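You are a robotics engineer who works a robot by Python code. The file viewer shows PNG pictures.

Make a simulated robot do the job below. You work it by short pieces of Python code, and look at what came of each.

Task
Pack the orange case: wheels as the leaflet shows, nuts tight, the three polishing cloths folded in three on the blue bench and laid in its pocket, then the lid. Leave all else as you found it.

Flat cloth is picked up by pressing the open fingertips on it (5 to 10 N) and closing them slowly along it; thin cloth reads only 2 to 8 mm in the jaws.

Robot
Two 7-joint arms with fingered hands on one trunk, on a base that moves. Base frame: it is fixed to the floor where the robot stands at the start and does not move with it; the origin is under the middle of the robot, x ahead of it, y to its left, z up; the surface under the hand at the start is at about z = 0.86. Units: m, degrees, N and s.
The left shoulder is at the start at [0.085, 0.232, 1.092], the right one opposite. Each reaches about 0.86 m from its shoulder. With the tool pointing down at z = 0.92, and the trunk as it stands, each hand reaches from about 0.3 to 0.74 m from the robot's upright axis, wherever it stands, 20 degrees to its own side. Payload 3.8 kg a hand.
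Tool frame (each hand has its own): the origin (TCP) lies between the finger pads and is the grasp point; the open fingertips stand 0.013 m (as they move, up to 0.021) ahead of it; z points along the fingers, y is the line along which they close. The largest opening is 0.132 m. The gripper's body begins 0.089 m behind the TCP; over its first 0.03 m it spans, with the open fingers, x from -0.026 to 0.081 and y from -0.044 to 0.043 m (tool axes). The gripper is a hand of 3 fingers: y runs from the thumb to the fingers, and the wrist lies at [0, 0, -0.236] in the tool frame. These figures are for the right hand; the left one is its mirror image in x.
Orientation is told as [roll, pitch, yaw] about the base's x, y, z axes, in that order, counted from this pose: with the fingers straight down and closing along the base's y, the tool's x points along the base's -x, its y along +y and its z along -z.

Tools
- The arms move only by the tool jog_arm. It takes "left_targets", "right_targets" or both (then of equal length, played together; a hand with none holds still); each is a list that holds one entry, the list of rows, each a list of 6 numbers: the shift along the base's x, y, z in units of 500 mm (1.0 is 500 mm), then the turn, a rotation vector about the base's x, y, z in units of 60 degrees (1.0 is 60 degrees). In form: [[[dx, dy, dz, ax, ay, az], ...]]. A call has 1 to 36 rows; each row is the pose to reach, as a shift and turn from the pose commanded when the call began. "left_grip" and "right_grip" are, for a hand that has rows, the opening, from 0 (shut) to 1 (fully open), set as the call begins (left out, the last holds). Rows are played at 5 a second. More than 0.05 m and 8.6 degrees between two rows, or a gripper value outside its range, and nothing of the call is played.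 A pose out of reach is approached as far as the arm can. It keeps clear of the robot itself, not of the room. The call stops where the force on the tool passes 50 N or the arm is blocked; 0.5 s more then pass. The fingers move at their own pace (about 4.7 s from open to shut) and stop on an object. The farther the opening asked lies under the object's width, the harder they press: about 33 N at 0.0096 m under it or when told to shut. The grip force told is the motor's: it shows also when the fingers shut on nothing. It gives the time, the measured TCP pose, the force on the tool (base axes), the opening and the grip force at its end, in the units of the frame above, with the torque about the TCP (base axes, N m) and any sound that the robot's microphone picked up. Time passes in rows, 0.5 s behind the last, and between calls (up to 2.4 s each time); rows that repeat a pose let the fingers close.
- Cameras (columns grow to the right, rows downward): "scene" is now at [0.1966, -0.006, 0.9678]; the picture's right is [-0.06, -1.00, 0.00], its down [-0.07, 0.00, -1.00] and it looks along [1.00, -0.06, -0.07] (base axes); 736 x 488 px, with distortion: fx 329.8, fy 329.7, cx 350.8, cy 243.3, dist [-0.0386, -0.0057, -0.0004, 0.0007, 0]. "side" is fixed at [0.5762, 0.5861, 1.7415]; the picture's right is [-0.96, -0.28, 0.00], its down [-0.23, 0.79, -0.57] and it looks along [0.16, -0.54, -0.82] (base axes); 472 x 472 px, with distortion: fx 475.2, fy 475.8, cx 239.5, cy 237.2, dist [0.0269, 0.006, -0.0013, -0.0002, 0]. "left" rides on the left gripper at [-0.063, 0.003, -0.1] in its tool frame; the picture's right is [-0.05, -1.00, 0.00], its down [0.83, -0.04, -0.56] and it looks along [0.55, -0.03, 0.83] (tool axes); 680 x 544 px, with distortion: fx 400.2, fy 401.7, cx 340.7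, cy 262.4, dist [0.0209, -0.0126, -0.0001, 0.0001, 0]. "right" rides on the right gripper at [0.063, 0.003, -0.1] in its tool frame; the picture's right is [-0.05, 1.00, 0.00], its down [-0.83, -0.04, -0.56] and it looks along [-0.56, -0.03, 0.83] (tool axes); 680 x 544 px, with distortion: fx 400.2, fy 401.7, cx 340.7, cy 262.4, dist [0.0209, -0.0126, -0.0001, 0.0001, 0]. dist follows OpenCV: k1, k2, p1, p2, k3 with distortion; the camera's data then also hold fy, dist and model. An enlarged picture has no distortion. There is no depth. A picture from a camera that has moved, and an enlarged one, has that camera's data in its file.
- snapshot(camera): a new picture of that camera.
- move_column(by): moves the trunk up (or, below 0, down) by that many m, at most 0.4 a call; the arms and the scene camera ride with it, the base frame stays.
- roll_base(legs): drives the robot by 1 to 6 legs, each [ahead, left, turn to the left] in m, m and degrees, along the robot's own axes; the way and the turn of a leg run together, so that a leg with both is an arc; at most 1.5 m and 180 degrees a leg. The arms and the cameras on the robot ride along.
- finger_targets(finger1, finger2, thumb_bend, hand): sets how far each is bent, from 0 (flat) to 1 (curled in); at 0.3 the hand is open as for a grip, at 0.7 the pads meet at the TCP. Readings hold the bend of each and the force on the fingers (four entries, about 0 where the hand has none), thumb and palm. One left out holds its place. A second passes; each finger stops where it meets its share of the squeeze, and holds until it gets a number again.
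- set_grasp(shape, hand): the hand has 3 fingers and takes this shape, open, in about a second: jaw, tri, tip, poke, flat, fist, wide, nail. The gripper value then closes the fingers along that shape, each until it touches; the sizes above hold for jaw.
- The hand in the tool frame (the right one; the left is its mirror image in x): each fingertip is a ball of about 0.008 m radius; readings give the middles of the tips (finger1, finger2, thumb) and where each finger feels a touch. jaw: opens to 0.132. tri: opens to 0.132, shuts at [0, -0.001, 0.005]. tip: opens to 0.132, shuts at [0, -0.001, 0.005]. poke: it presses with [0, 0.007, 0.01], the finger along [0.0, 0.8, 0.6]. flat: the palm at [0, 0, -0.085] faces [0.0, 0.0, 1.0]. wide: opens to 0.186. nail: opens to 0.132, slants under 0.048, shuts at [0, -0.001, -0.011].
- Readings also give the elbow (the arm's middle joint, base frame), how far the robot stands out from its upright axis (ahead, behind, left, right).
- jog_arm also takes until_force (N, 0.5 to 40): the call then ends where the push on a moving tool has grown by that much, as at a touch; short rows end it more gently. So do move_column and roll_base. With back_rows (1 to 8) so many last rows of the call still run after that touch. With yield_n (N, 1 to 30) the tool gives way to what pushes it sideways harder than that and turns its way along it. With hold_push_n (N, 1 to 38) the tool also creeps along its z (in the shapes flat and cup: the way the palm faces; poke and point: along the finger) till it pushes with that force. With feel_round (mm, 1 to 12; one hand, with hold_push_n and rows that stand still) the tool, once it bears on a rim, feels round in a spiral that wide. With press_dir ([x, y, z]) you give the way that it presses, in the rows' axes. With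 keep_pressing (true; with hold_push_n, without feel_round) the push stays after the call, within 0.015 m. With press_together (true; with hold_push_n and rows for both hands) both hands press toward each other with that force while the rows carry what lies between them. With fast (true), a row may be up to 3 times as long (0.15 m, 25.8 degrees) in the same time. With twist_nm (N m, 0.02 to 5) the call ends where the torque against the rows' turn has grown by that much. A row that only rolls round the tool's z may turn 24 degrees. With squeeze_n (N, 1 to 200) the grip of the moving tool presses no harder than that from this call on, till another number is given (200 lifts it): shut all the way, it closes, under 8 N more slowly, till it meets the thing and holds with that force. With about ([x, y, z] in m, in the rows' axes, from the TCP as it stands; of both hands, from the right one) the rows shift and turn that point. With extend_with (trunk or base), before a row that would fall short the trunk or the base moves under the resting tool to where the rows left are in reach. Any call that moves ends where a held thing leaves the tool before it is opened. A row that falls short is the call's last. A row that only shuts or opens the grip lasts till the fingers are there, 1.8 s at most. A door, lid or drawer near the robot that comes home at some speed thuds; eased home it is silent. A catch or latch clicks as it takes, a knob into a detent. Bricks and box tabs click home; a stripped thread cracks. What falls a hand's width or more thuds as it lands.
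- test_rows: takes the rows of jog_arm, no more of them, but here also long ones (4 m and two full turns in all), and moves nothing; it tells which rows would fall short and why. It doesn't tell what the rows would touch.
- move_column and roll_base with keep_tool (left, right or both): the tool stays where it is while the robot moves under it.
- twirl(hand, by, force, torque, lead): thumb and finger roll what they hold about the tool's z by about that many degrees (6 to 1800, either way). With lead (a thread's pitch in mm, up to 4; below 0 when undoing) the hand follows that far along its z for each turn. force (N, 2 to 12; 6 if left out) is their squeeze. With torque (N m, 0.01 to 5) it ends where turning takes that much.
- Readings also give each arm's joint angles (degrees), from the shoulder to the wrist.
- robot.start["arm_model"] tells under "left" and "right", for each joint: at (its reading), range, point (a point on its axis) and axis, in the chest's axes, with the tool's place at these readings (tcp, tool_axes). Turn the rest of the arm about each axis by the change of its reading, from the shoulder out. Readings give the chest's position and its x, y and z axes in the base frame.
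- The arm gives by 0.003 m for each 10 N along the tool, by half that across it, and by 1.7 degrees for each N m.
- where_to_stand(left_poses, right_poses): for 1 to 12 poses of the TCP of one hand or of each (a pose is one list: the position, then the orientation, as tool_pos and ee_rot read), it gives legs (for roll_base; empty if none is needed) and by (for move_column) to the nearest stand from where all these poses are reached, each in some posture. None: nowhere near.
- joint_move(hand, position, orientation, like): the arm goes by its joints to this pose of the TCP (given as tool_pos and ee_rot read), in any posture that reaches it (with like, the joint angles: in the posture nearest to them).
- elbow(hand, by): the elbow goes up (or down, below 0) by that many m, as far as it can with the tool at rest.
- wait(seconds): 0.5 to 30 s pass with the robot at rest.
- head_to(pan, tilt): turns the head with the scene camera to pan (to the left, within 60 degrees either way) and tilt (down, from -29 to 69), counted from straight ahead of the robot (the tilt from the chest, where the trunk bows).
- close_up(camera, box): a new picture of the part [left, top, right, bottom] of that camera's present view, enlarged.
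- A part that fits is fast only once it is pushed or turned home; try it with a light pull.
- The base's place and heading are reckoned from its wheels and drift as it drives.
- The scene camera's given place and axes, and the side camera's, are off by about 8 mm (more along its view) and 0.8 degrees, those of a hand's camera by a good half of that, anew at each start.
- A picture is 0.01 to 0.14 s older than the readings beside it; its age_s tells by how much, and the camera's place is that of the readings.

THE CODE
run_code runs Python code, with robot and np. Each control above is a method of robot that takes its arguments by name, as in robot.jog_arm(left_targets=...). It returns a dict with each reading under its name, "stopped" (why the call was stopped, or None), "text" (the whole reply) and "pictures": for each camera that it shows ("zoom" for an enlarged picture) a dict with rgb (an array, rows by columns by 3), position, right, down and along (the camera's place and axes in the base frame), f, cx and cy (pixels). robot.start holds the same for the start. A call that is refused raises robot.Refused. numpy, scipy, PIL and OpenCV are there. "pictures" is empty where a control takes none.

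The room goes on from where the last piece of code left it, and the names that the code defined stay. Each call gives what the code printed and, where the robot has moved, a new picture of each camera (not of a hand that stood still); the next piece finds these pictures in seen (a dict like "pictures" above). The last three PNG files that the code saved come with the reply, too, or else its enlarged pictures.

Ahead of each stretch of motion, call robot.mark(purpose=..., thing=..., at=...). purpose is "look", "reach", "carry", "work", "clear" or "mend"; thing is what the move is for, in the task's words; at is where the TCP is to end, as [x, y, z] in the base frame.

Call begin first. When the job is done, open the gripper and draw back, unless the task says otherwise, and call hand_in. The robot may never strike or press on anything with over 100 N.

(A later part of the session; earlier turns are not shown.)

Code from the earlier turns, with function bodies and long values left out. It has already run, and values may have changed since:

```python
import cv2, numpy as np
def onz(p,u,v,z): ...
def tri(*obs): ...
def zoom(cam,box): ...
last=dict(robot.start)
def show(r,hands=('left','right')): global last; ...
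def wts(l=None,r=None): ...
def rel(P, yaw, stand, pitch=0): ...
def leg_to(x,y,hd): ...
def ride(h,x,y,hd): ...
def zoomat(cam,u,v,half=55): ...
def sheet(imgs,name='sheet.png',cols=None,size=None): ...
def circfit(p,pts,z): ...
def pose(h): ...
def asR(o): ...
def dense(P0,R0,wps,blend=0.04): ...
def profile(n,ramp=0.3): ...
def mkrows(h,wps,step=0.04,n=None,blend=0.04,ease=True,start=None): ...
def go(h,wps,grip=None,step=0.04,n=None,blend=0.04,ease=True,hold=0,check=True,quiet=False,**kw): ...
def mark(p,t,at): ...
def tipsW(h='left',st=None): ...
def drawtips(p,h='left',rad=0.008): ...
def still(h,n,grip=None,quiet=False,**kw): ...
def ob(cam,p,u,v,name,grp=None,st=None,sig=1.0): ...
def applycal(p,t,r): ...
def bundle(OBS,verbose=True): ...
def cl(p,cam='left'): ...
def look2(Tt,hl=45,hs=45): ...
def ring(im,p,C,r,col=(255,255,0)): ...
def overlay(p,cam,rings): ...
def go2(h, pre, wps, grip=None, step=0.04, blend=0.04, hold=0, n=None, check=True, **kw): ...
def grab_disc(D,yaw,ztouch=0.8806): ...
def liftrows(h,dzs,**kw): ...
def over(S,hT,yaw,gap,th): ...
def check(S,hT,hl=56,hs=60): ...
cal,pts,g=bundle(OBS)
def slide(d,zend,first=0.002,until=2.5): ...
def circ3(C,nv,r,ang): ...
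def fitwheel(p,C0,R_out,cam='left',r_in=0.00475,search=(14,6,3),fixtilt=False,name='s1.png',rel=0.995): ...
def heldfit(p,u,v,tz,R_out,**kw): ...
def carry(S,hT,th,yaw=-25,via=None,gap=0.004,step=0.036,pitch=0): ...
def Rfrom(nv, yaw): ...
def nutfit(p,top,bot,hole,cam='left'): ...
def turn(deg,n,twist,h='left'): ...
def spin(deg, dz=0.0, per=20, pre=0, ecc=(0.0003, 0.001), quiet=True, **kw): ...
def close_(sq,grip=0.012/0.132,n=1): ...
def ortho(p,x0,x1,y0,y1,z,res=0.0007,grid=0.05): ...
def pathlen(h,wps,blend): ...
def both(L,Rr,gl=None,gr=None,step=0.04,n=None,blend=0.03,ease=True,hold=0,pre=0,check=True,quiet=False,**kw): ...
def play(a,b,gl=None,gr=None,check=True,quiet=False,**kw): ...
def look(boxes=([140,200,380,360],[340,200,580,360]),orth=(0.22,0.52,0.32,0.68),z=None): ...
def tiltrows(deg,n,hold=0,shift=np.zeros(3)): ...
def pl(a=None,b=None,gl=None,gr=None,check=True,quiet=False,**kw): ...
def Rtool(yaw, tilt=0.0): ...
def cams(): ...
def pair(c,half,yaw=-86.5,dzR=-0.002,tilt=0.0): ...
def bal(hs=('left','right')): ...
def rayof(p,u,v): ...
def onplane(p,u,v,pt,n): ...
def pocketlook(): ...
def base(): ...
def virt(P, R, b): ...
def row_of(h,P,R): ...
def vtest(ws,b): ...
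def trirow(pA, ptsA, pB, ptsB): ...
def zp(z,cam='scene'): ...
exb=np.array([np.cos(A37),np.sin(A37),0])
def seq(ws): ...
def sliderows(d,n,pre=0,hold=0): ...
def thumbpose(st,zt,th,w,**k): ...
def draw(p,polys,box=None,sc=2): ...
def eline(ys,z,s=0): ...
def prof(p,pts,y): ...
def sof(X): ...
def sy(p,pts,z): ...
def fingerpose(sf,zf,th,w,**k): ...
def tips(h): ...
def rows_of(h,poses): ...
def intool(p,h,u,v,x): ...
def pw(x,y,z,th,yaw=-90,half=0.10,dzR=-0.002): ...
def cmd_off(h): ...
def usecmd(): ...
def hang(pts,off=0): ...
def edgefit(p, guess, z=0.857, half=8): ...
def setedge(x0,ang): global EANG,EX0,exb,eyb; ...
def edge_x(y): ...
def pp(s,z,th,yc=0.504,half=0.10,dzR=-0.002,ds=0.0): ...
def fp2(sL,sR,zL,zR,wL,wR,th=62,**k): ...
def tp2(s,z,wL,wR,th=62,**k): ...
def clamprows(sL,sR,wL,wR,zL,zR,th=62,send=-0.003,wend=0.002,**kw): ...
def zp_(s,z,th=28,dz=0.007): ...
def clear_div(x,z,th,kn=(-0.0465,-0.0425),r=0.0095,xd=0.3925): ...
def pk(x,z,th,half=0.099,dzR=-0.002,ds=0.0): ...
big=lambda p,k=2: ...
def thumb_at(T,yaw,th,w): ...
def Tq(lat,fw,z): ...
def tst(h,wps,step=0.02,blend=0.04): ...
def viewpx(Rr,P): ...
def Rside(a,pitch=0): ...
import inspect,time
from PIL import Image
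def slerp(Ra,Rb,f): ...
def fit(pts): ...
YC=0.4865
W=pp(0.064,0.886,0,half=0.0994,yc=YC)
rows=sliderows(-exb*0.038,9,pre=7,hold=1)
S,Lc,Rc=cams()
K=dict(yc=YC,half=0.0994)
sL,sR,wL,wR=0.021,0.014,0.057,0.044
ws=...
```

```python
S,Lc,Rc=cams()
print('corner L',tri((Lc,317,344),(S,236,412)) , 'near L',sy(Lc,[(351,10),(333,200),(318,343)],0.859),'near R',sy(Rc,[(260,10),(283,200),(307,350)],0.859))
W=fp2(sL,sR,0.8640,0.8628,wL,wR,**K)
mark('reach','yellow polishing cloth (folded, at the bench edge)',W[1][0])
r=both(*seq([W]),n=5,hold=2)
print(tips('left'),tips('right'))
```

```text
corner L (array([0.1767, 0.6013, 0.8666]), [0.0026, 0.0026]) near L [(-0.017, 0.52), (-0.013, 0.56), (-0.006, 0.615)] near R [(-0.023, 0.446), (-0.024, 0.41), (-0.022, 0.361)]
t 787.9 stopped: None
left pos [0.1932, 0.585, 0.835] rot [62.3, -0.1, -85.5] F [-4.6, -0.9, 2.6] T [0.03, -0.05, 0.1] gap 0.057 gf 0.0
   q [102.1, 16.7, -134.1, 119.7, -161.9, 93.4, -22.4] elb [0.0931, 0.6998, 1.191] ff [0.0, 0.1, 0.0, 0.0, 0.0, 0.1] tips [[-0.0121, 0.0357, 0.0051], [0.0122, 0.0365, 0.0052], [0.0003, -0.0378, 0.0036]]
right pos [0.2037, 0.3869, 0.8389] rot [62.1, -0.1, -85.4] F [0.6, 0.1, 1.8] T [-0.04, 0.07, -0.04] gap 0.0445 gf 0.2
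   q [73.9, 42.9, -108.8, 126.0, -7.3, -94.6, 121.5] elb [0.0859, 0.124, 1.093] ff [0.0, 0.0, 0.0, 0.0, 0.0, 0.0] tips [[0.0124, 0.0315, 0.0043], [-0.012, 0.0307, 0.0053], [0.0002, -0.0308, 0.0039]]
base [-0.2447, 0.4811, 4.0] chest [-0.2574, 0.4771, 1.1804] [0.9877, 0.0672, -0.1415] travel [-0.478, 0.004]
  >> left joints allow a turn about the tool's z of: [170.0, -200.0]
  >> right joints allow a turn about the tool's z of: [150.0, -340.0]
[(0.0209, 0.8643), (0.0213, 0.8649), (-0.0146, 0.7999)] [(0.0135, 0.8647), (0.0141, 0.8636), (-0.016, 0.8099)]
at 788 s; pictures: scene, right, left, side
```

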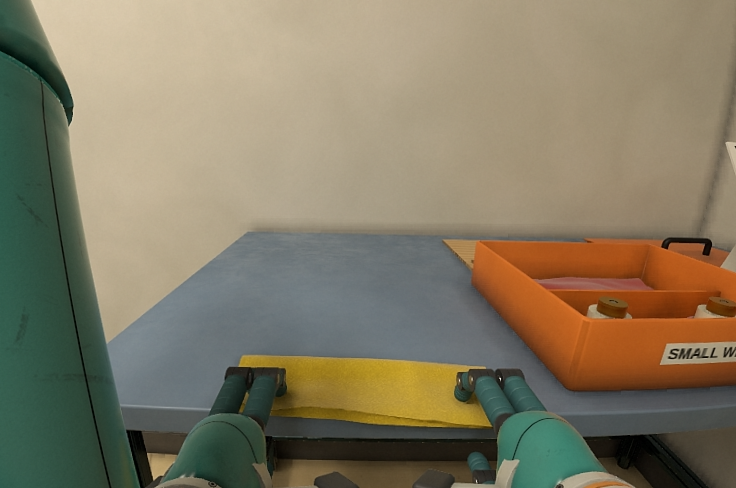

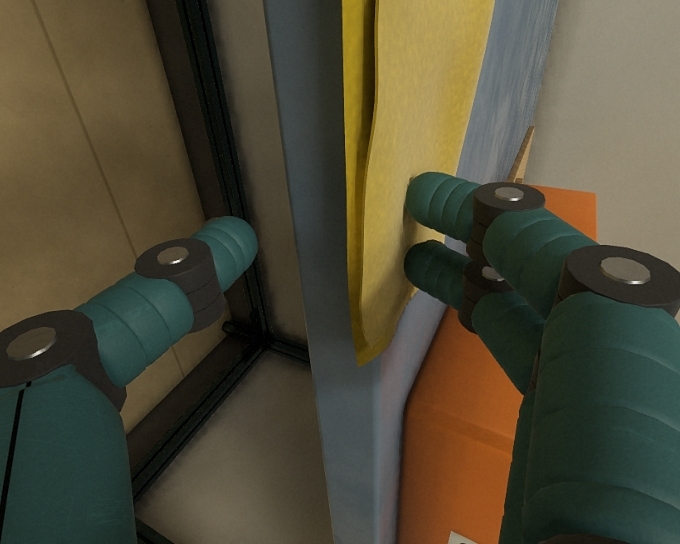

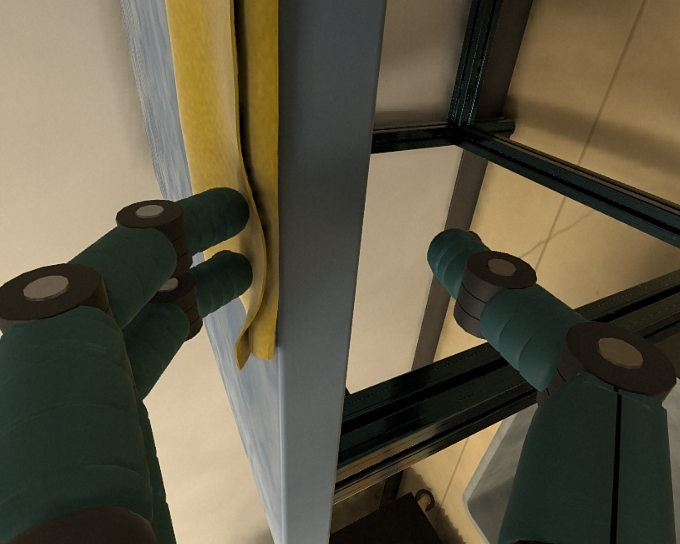

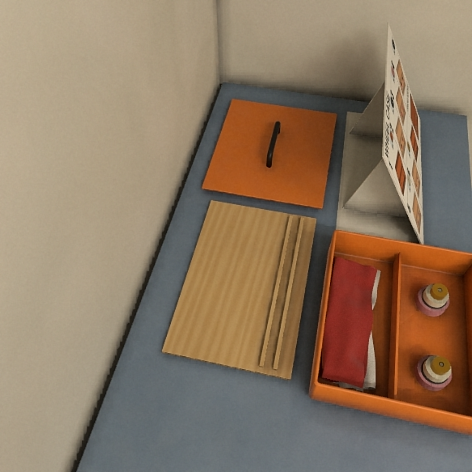

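```python
usecmd()
a,b,end=clamprows(sL,sR,wL,wR,0.8630,0.8620,send=-0.005,**K)
print(len(a),end)
mark('reach','yellow polishing cloth (folded, at the bench edge)',pose('right')[0]+np.array(b[-1][:3])*0.5)
r=play(a+[a[-1]]*3,b+[b[-1]]*3,gl=0,gr=0,squeeze_n=14)
print(tips('left'),tips('right'))
```

```text
cmd offsets {'left': array([ 0.0001,  0.0001, -0.0003]), 'right': array([ 0.0005,  0.0005, -0.    ])}
11 [0.1799 0.5846 0.8576]
t 790.8 stopped: None
left pos [0.1789, 0.5851, 0.8594] rot [62.0, -0.1, -85.9] F [-4.2, -1.2, 4.9] T [0.05, -0.09, 0.12] gap 0.0 gf 13.7
   q [104.9, 18.2, -132.7, 125.4, -160.4, 95.8, -22.3] elb [0.093, 0.7021, 1.2099] ff [0.0, 0.0, 0.1, 0.1, 0.0, 0.0] tips [[-0.0127, 0.0095, 0.0068], [0.0116, 0.0103, 0.0053], [-0.0002, -0.0055, 0.0047]]
right pos [0.1944, 0.3864, 0.8589] rot [62.3, 0.4, -85.8] F [-0.6, -0.5, 5.9] T [-0.04, -0.01, 0.0] gap 0.0 gf 14.3
   q [74.4, 43.9, -107.3, 130.1, -6.4, -97.7, 120.5] elb [0.0858, 0.1201, 1.099] ff [0.0, 0.1, 0.0, 0.0, 2.5, 0.0] tips [[0.012, 0.0092, 0.0068], [-0.0122, 0.011, 0.0067], [-0.0001, -0.0058, 0.0054]]
base [-0.2447, 0.4811, 4.0] chest [-0.2579, 0.4769, 1.1804] [0.9878, 0.0671, -0.1409] travel [-0.478, 0.004]
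  >> right_touch: [-, -, [0.0034, -0.0067, 0.0151]]
  >> left joints allow a turn about the tool's z of: [170.0, -200.0]
  >> right joints allow a turn about the tool's z of: [150.0, -340.0]
[(-0.0041, 0.8646), (-0.0049, 0.866), (-0.0129, 0.8523)] [(-0.004, 0.864), (-0.0033, 0.8654), (-0.0122, 0.8513)]
at 791 s; pictures: scene, right, left, side
```

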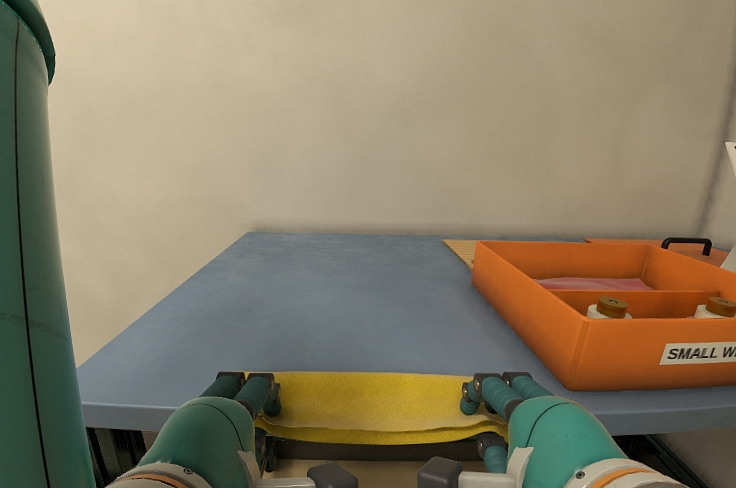

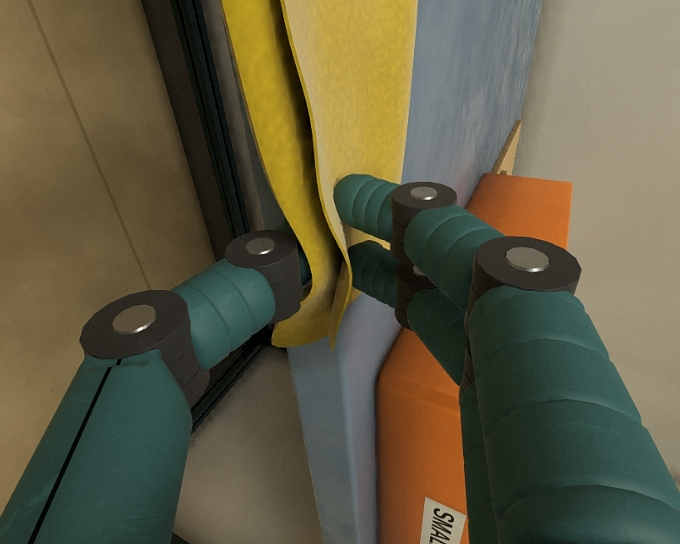

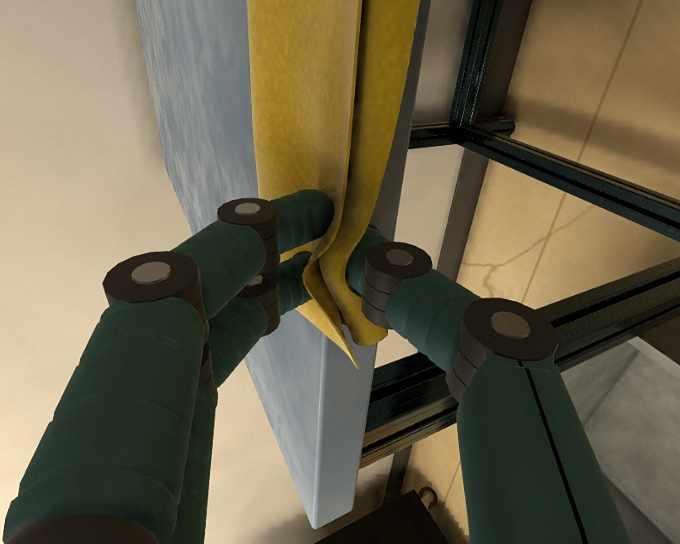

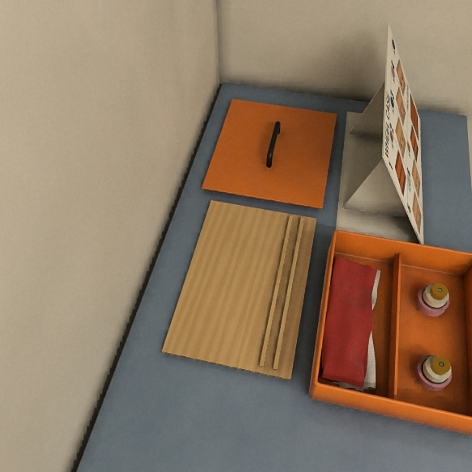

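```python
ws=[pp(-0.017,0.870,62,**K),pp(-0.008,0.90,57,**K),pp(0.03,0.98,40,**K),pp(0.065,1.035,30,**K)]
mark('carry','yellow polishing cloth (folded)',ws[-1][1][0])
r=both(*seq(ws),step=0.022,blend=0.015,hold=1)
```

```text
t 793.9 stopped: None
left pos [0.2585, 0.5892, 1.0339] rot [29.9, 0.0, -85.7] F [-1.9, -3.2, 1.4] T [0.07, -0.18, 0.07] gap 0.0 gf 13.8
   q [135.3, 45.4, -121.5, 111.6, -94.0, 48.3, -86.5] elb [0.011, 0.7941, 1.4031] ff [0.0, 0.0, 0.0, 0.0, 0.0, 0.0] tips [[-0.0116, 0.008, 0.0069], [0.0118, 0.008, 0.006], [-0.0007, -0.0046, 0.0047]]
right pos [0.2741, 0.3928, 1.0309] rot [29.5, 0.2, -85.6] F [0.1, 2.2, 0.1] T [0.02, 0.06, -0.02] gap 0.0 gf 14.0
   q [103.4, 59.0, -83.7, 114.9, 72.4, -74.8, 82.1] elb [0.0791, 0.0977, 1.2779] ff [0.0, 0.0, 0.0, 0.0, 0.1, 0.0] tips [[0.012, 0.0092, 0.0068], [-0.012, 0.0086, 0.0062], [-0.0001, -0.0044, 0.0052]]
base [-0.2448, 0.4811, 4.0] chest [-0.2568, 0.4771, 1.1799] [0.9873, 0.0671, -0.1442] travel [-0.478, 0.004]
  >> left joints allow a turn about the tool's z of: [80.0, -260.0]
  >> right joints allow a turn about the tool's z of: [90.0, -260.0]
at 794 s; pictures: scene, right, left, side
```

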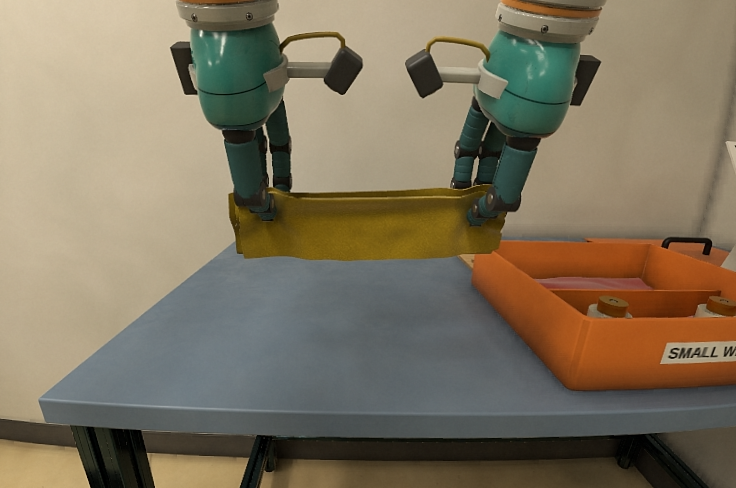

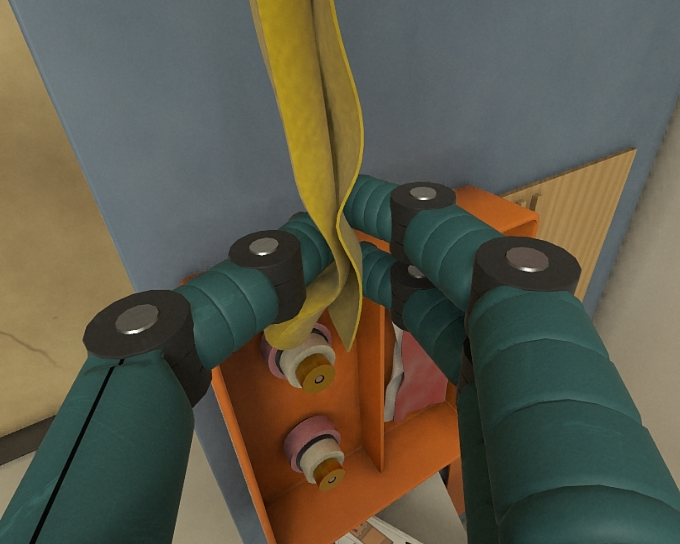

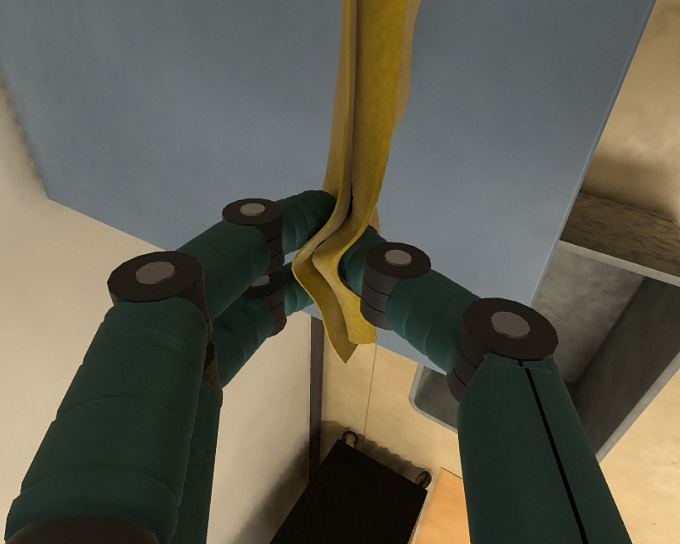

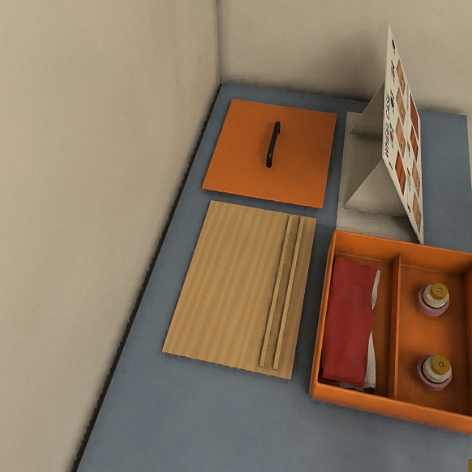

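```python
mark('carry','yellow polishing cloth (folded) to the pocket',[0.497,0.04,1.032])
leg=list(map(float,leg_to(-0.022,0.108,3.6)));print(leg)
r=robot.roll_base(legs=[leg]);show(r)
```

```text
[0.19758377614572065, -0.3870463388354509, -0.4000000000000057]
t 798.0 stopped: None
left pos [0.4742, 0.222, 1.0334] rot [29.9, 0.0, -86.1] F [-1.8, -3.8, 1.6] T [0.07, -0.16, 0.07] gap 0.0 gf 13.9
   q [135.3, 45.4, -121.5, 111.5, -94.1, 48.3, -86.6] elb [0.227, 0.428, 1.4028] ff [0.1, 0.0, 0.0, 0.0, 0.0, 0.0] tips [[-0.0116, 0.008, 0.0069], [0.0118, 0.008, 0.006], [-0.0007, -0.0046, 0.0047]]
right pos [0.4881, 0.025, 1.0305] rot [29.5, 0.2, -86.0] F [0.3, 2.9, 0.1] T [-0.01, 0.07, -0.04] gap 0.0 gf 13.9
   q [103.4, 59.0, -83.7, 115.0, 72.4, -74.8, 82.2] elb [0.2909, -0.269, 1.2779] ff [0.0, 0.1, 0.0, 0.0, 0.0, 0.0] tips [[0.012, 0.0092, 0.0068], [-0.012, 0.0086, 0.0062], [-0.0001, -0.0044, 0.0052]]
base [-0.0312, 0.1127, 3.3] chest [-0.0424, 0.1126, 1.1802] [0.9877, 0.0606, -0.1443] travel [-0.477, 0.005]
at 798 s; pictures: scene, right, left, side
```

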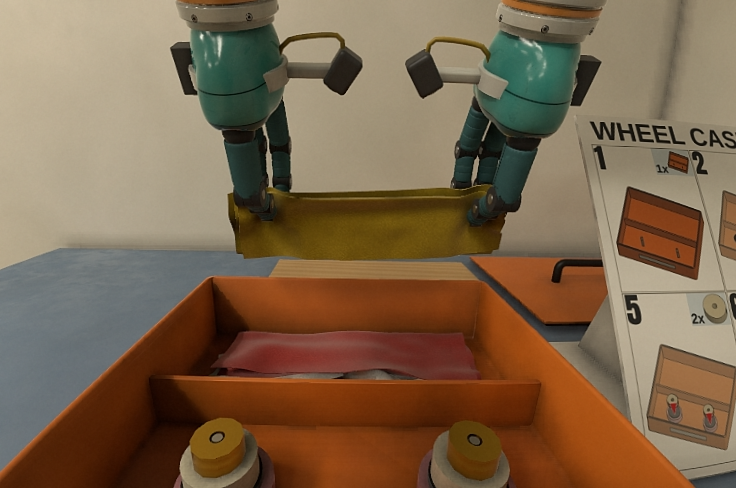

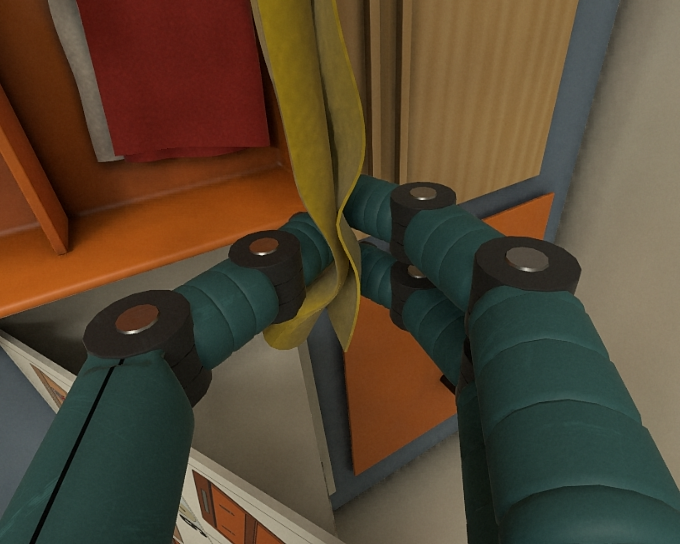

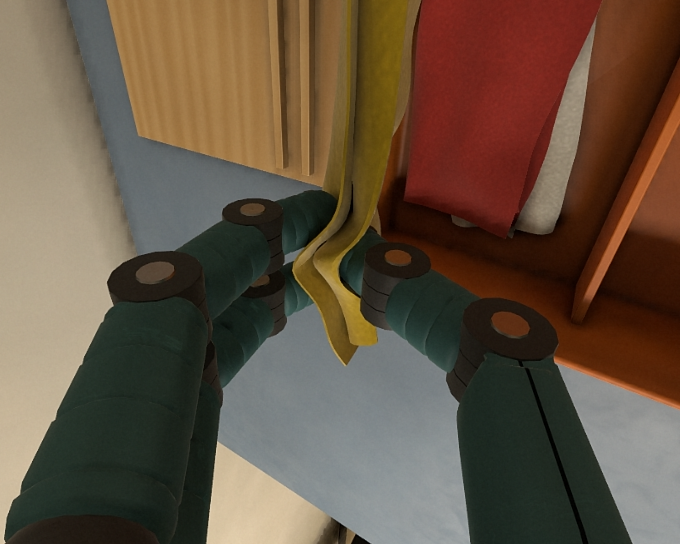

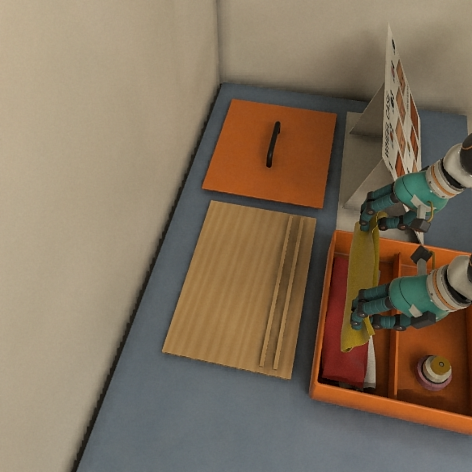

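```python
S,Lc,Rc=cams()
print('div L',tri((S,151,377),(Lc,580,321)),'div R',tri((S,539,380),(Rc,65,251)))
print('div far edge L',[np.round(onz(Lc,u,v,0.907),4) for u,v in [(573,316),(620,195),(675,75)]])
print('div far edge R',[np.round(onz(Rc,u,v,0.907),4) for u,v in [(69,250),(35,165),(3,90)]])
print('far corners',onz(S,212,277,0.942),onz(S,481,280,0.942))
print('pink corners L',tri((S,240,332),(Lc,406,202)),tri((S,213,368),(Lc,510,236)))
print('pink corners R',tri((S,463,333),(Rc,269,146)),tri((S,479,378),(Rc,116,155)))
c=(pose('left')[0]+pose('right')[0])/2
for nm,(u,v) in dict(bl=(243,258),bm=(370,259),br=(500,250),tl=(229,193),tm=(370,191),tr=(503,188),ll=(235,250)).items():
    print(nm,np.round(onplane(S,u,v,c+[0.005,0,0],exb),4))
z1=zoom('scene',[180,290,380,400]); z2=zoom('scene',[350,290,550,400])
sheet([z1,z2],'/tmp/a.png',cols=1)
```

```text
div L (array([0.3794, 0.2938, 0.9089]), [0.0001, 0.0001]) div R (array([ 0.4056, -0.0184,  0.904 ]), [0.0008, 0.0008])
div far edge L [array([0.3833, 0.2934, 0.907 ]), array([0.392 , 0.2212, 0.907 ]), array([0.3955, 0.1699, 0.907 ])]
div far edge R [array([ 0.408 , -0.0161,  0.907 ]), array([0.408 , 0.0266, 0.907 ]), array([0.4073, 0.0571, 0.907 ])]
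far corners [0.5122 0.302  0.942 ] [ 0.5326 -0.0071  0.942 ]
pink corners L (array([0.5015, 0.2712, 0.8796]), [0.0013, 0.0013]) (array([0.4306, 0.27  , 0.8823]), [0.0008, 0.0008])
pink corners R (array([0.5265, 0.0101, 0.8756]), [0.0021, 0.0021]) (array([0.4397, 0.0177, 0.8785]), [0.0013, 0.0013])
bl [0.4765 0.2494 0.9784]
bm [0.4862 0.1227 0.9785]
br [ 0.4963 -0.0088  0.9892]
tl [0.4758 0.2582 1.043 ]
tm [0.486  0.1249 1.0465]
tr [ 0.4959 -0.0031  1.0515]
ll [0.4759 0.2567 0.9866]
at 798 s; pictures: a.png
```

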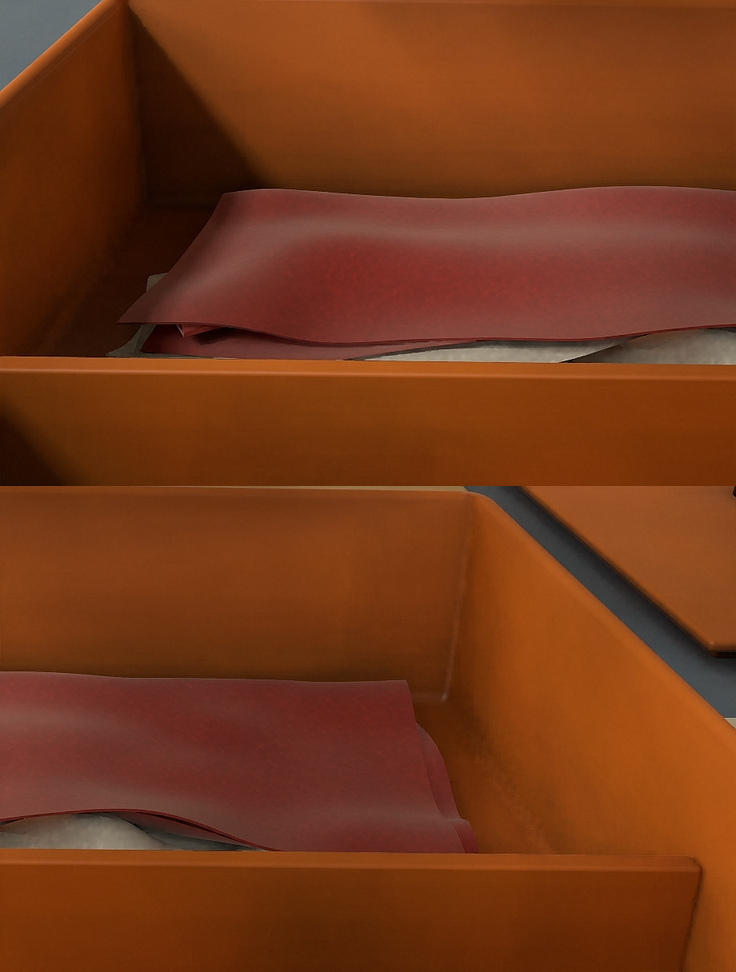

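```python
PY,PA=0.1425,4.5
ws=[pk(x,z,th) for x,z,th in [(0.497,0.995,32),(0.498,0.951,32),(0.487,0.932,30),(0.474,0.919,28),(0.465,0.914,26)]]
mark('carry','yellow polishing cloth (folded) into the pocket',ws[-1][1][0])
r=both(*seq(ws),step=0.016,blend=0.012,hold=1)
```

```text
t 801.1 stopped: None
left pos [0.4566, 0.2415, 0.9138] rot [26.1, -0.1, -85.6] F [-1.5, -2.5, 1.5] T [0.05, -0.14, 0.06] gap 0.0 gf 13.9
   q [122.5, 41.0, -125.8, 112.4, -110.7, 43.7, -73.1] elb [0.2679, 0.4261, 1.3391] ff [0.1, 0.1, 0.0, 0.0, 0.1, 0.0] tips [[-0.0116, 0.008, 0.0069], [0.0118, 0.008, 0.006], [-0.0007, -0.0046, 0.0047]]
right pos [0.4723, 0.0454, 0.9126] rot [26.0, 0.1, -85.5] F [0.2, 1.8, 0.0] T [0.01, 0.06, -0.02] gap 0.0 gf 14.1
   q [93.1, 50.6, -89.3, 112.6, 60.8, -70.3, 89.0] elb [0.313, -0.2428, 1.2131] ff [0.0, 0.0, 0.0, 0.0, 0.0, 0.0] tips [[0.012, 0.0092, 0.0068], [-0.012, 0.0086, 0.0062], [-0.0001, -0.0044, 0.0052]]
base [-0.0313, 0.113, 3.3] chest [-0.0428, 0.1131, 1.1801] [0.9878, 0.0606, -0.1436] travel [-0.477, 0.005]
  >> left joints allow a turn about the tool's z of: [110.0, -310.0]
  >> right joints allow a turn about the tool's z of: [140.0, -290.0]
at 801 s; pictures: scene, right, left, side
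```

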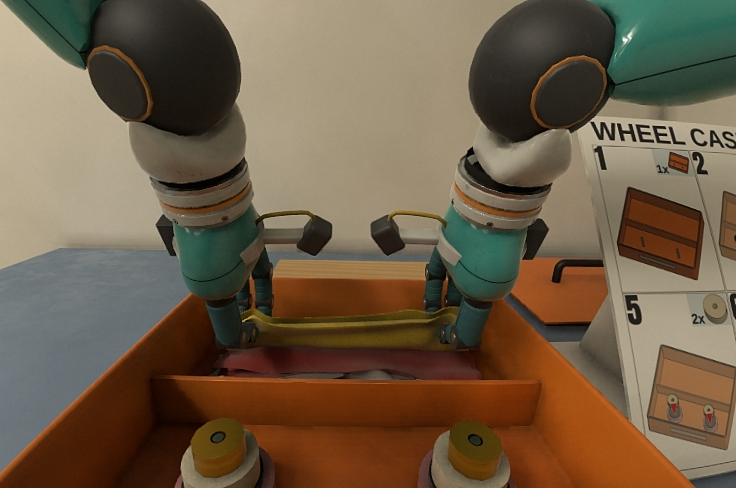

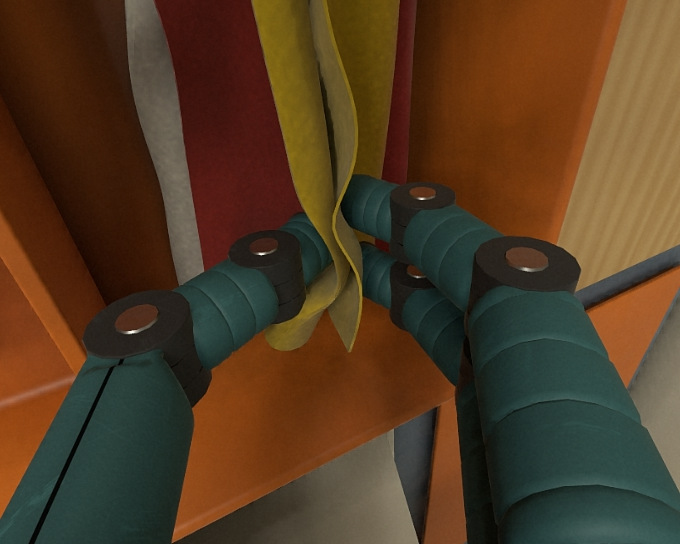

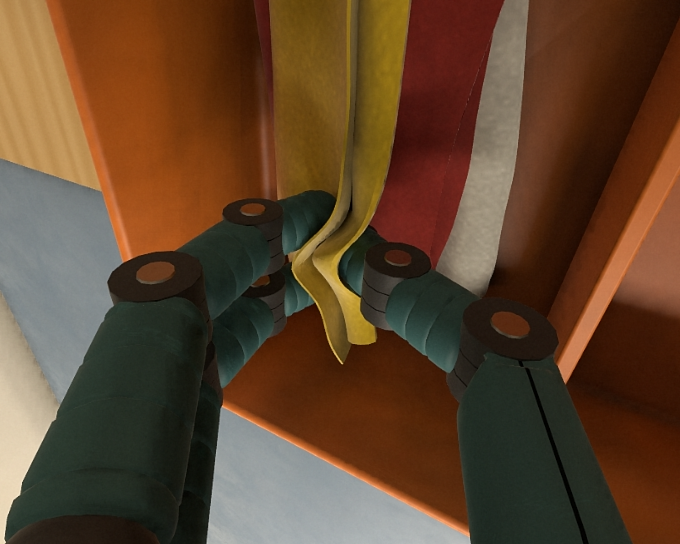

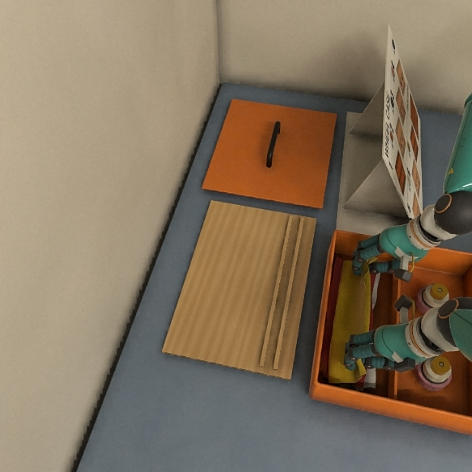

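```python
ws=[pk(x,z,th) for x,z,th in [(0.455,0.929,27),(0.446,0.952,24),(0.446,0.995,22)]]
mark('clear','yellow polishing cloth',ws[-1][1][0])
r=both(*seq(ws),gl=0.022/0.132,gr=0.022/0.132,step=0.014,blend=0.012,pre=5,hold=1)
```

```text
t 804.6 stopped: None
left pos [0.4385, 0.241, 0.9952] rot [22.1, 0.3, -85.7] F [-1.5, -0.8, 1.2] T [0.11, -0.14, 0.05] gap 0.0238 gf 0.0
   q [132.4, 47.2, -122.9, 114.5, -89.8, 47.2, -89.8] elb [0.231, 0.4419, 1.3908] ff [0.1, 0.1, 0.1, 0.1, 0.0, 0.0] tips [[-0.0123, 0.019, 0.005], [0.012, 0.0186, 0.0044], [0.0001, -0.0208, 0.0037]]
right pos [0.4536, 0.0415, 0.9917] rot [21.9, 0.1, -85.5] F [-0.1, 0.0, 0.0] T [0.0, -0.03, -0.03] gap 0.0222 gf 0.0
   q [100.9, 55.1, -84.2, 114.8, 76.4, -75.7, 83.5] elb [0.3019, -0.2528, 1.263] ff [0.0, 0.0, 0.1, 0.0, 0.1, 0.0] tips [[0.0119, 0.0183, 0.0053], [-0.0123, 0.0194, 0.0048], [-0.0003, -0.0204, 0.0043]]
base [-0.0313, 0.113, 3.3] chest [-0.0433, 0.1129, 1.1805] [0.9881, 0.0606, -0.1414] travel [-0.477, 0.005]
  >> left joints allow a turn about the tool's z of: [80.0, -270.0]
  >> right joints allow a turn about the tool's z of: [90.0, -260.0]
at 805 s; pictures: scene, right, left, side
```

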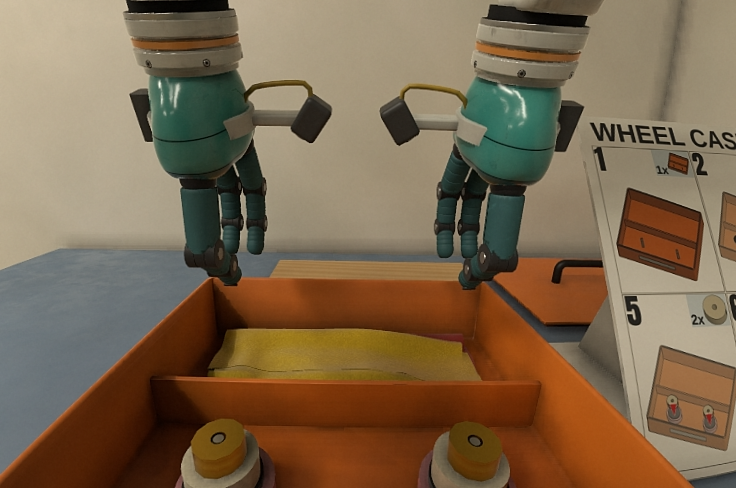

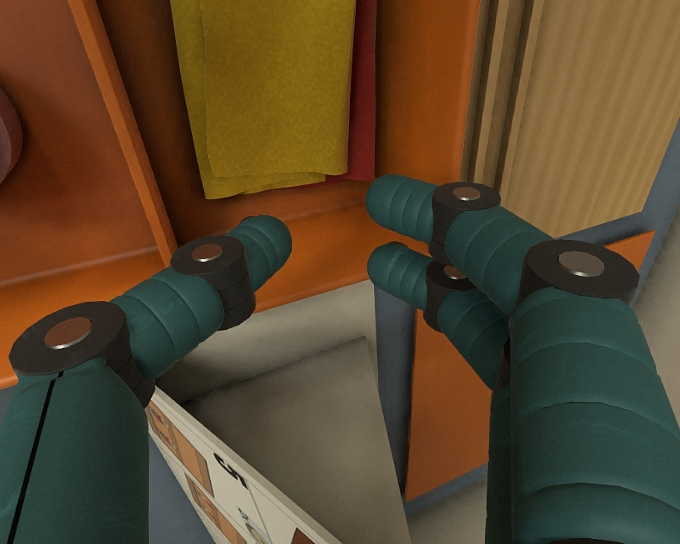

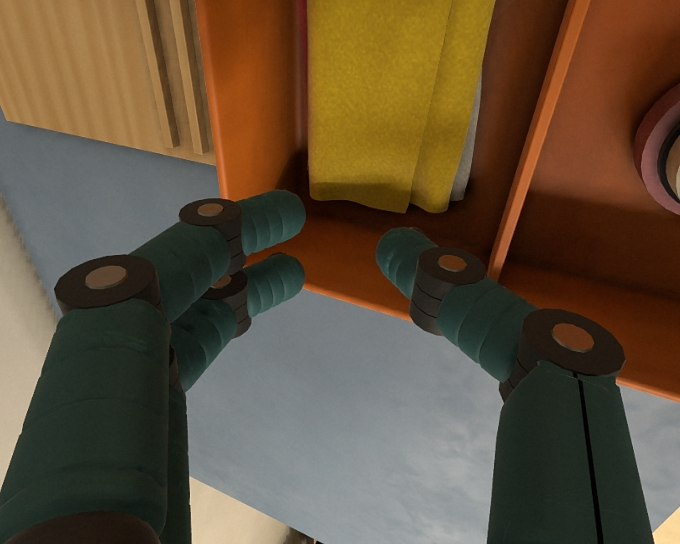

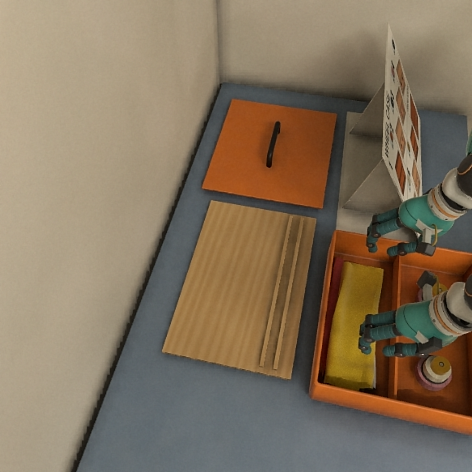

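```python
S,Lc,Rc=cams()
z1=zoom('scene',[180,290,380,400]); z2=zoom('scene',[350,290,550,400])
sheet([z1,z2],'/tmp/a.png',cols=1)
z3=zoom('scene',[470,230,630,340]); Image.fromarray(z3['rgb']).save('/tmp/b.png')
z4=zoom('side',[190,85,350,225]); Image.fromarray(z4['rgb']).save('/tmp/c.png')
print(cal.keys())
```

```text
dict_keys(['left', 'scene', 'right'])
at 805 s; pictures: a.png, b.png, c.png
```

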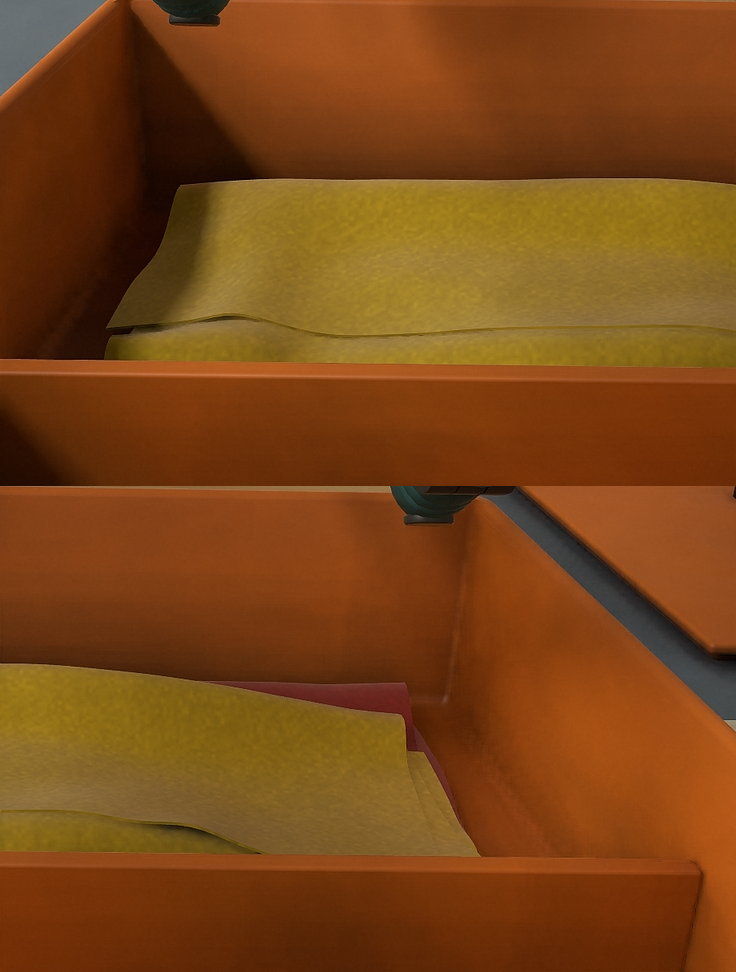

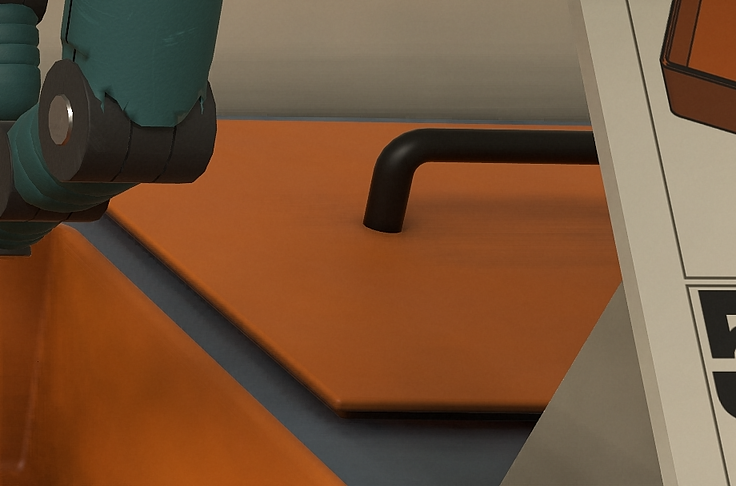

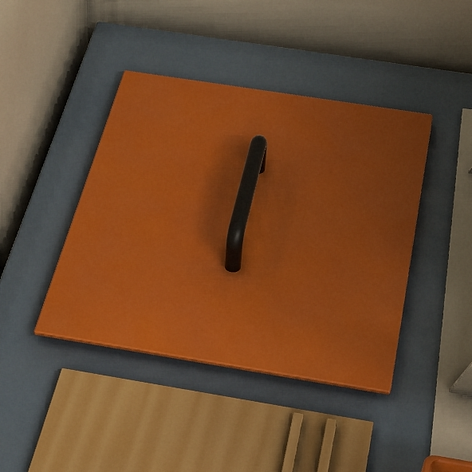

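```python
print({k:v for k,v in last.items() if 'stand' in k or 'chest' in k or 'trunk' in k})
print({k:v for k,v in robot.start.items() if 'stand' in k or 'chest' in k or 'trunk' in k})
import json
print(json.dumps(robot.start['arm_model']['right'],default=lambda o:np.array(o).tolist()))
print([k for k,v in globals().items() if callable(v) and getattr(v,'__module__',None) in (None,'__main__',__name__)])
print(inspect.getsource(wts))
```

```text
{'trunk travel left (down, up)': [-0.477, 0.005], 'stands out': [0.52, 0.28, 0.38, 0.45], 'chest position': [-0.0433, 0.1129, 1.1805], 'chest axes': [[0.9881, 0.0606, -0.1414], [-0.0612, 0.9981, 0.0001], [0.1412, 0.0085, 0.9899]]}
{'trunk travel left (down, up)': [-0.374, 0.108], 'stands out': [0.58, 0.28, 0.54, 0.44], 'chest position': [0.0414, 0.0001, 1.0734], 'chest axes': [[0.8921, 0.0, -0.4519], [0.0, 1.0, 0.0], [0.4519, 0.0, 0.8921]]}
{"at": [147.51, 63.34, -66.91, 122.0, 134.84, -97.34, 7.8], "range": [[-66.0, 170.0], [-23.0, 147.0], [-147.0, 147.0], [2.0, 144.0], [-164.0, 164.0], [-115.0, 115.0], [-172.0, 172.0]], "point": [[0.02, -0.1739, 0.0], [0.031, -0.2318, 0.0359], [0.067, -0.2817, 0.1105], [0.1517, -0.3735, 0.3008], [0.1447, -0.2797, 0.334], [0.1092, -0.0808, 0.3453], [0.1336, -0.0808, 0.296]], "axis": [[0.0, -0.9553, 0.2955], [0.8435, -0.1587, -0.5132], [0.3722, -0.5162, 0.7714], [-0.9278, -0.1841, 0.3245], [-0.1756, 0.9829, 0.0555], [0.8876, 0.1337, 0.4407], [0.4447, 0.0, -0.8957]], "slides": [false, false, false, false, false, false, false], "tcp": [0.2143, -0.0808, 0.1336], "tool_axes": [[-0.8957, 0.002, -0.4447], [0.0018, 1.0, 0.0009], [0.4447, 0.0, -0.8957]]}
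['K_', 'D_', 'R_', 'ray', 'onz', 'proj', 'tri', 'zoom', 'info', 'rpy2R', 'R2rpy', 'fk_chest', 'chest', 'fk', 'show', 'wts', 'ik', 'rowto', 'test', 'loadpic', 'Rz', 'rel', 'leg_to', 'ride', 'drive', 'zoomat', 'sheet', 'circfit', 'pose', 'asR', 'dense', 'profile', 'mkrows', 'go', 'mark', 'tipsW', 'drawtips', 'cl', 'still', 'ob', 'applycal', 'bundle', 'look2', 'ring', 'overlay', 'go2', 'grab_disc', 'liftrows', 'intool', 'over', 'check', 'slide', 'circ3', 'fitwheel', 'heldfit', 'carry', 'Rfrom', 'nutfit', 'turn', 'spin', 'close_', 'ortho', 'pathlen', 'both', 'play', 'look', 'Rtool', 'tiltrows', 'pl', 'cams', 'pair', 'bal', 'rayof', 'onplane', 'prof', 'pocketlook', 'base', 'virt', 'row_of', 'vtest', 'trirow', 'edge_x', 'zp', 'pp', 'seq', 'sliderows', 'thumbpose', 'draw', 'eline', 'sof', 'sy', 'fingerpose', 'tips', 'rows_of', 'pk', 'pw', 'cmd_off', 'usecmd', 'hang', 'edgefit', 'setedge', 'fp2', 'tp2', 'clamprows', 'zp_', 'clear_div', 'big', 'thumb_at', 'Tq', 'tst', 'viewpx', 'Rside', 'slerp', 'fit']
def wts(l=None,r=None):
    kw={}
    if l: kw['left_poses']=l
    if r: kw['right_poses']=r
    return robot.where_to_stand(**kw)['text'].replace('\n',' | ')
at 805 s; pictures: none, as the robot has not moved
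```

```python
for th in (0,20,35):
    print(th,wts(r=[[0.735,-0.28,0.895,th,0,-86]]))
    print(th,wts(l=[[0.735,-0.28,0.895,th,0,-86]]))
```

```text
0 legs: [[0.15, -0.075, 0.0], [0.0, 0.0, 30.0]] | by: 0.0
0 legs: [[0.075, -0.225, 0.0], [0.0, 0.0, -60.0]] | by: -0.1
20 legs: [[0.15, -0.075, 0.0]] | by: 0.0
20 legs: [[0.075, -0.3, 0.0], [0.0, 0.0, -30.0]] | by: -0.1
35 legs: [[0.075, 0.0, 0.0]] | by: -0.1
35 legs: [[0.075, -0.375, 0.0], [0.0, 0.0, -15.0]] | by: -0.1
at 805 s; pictures: scene, side
```

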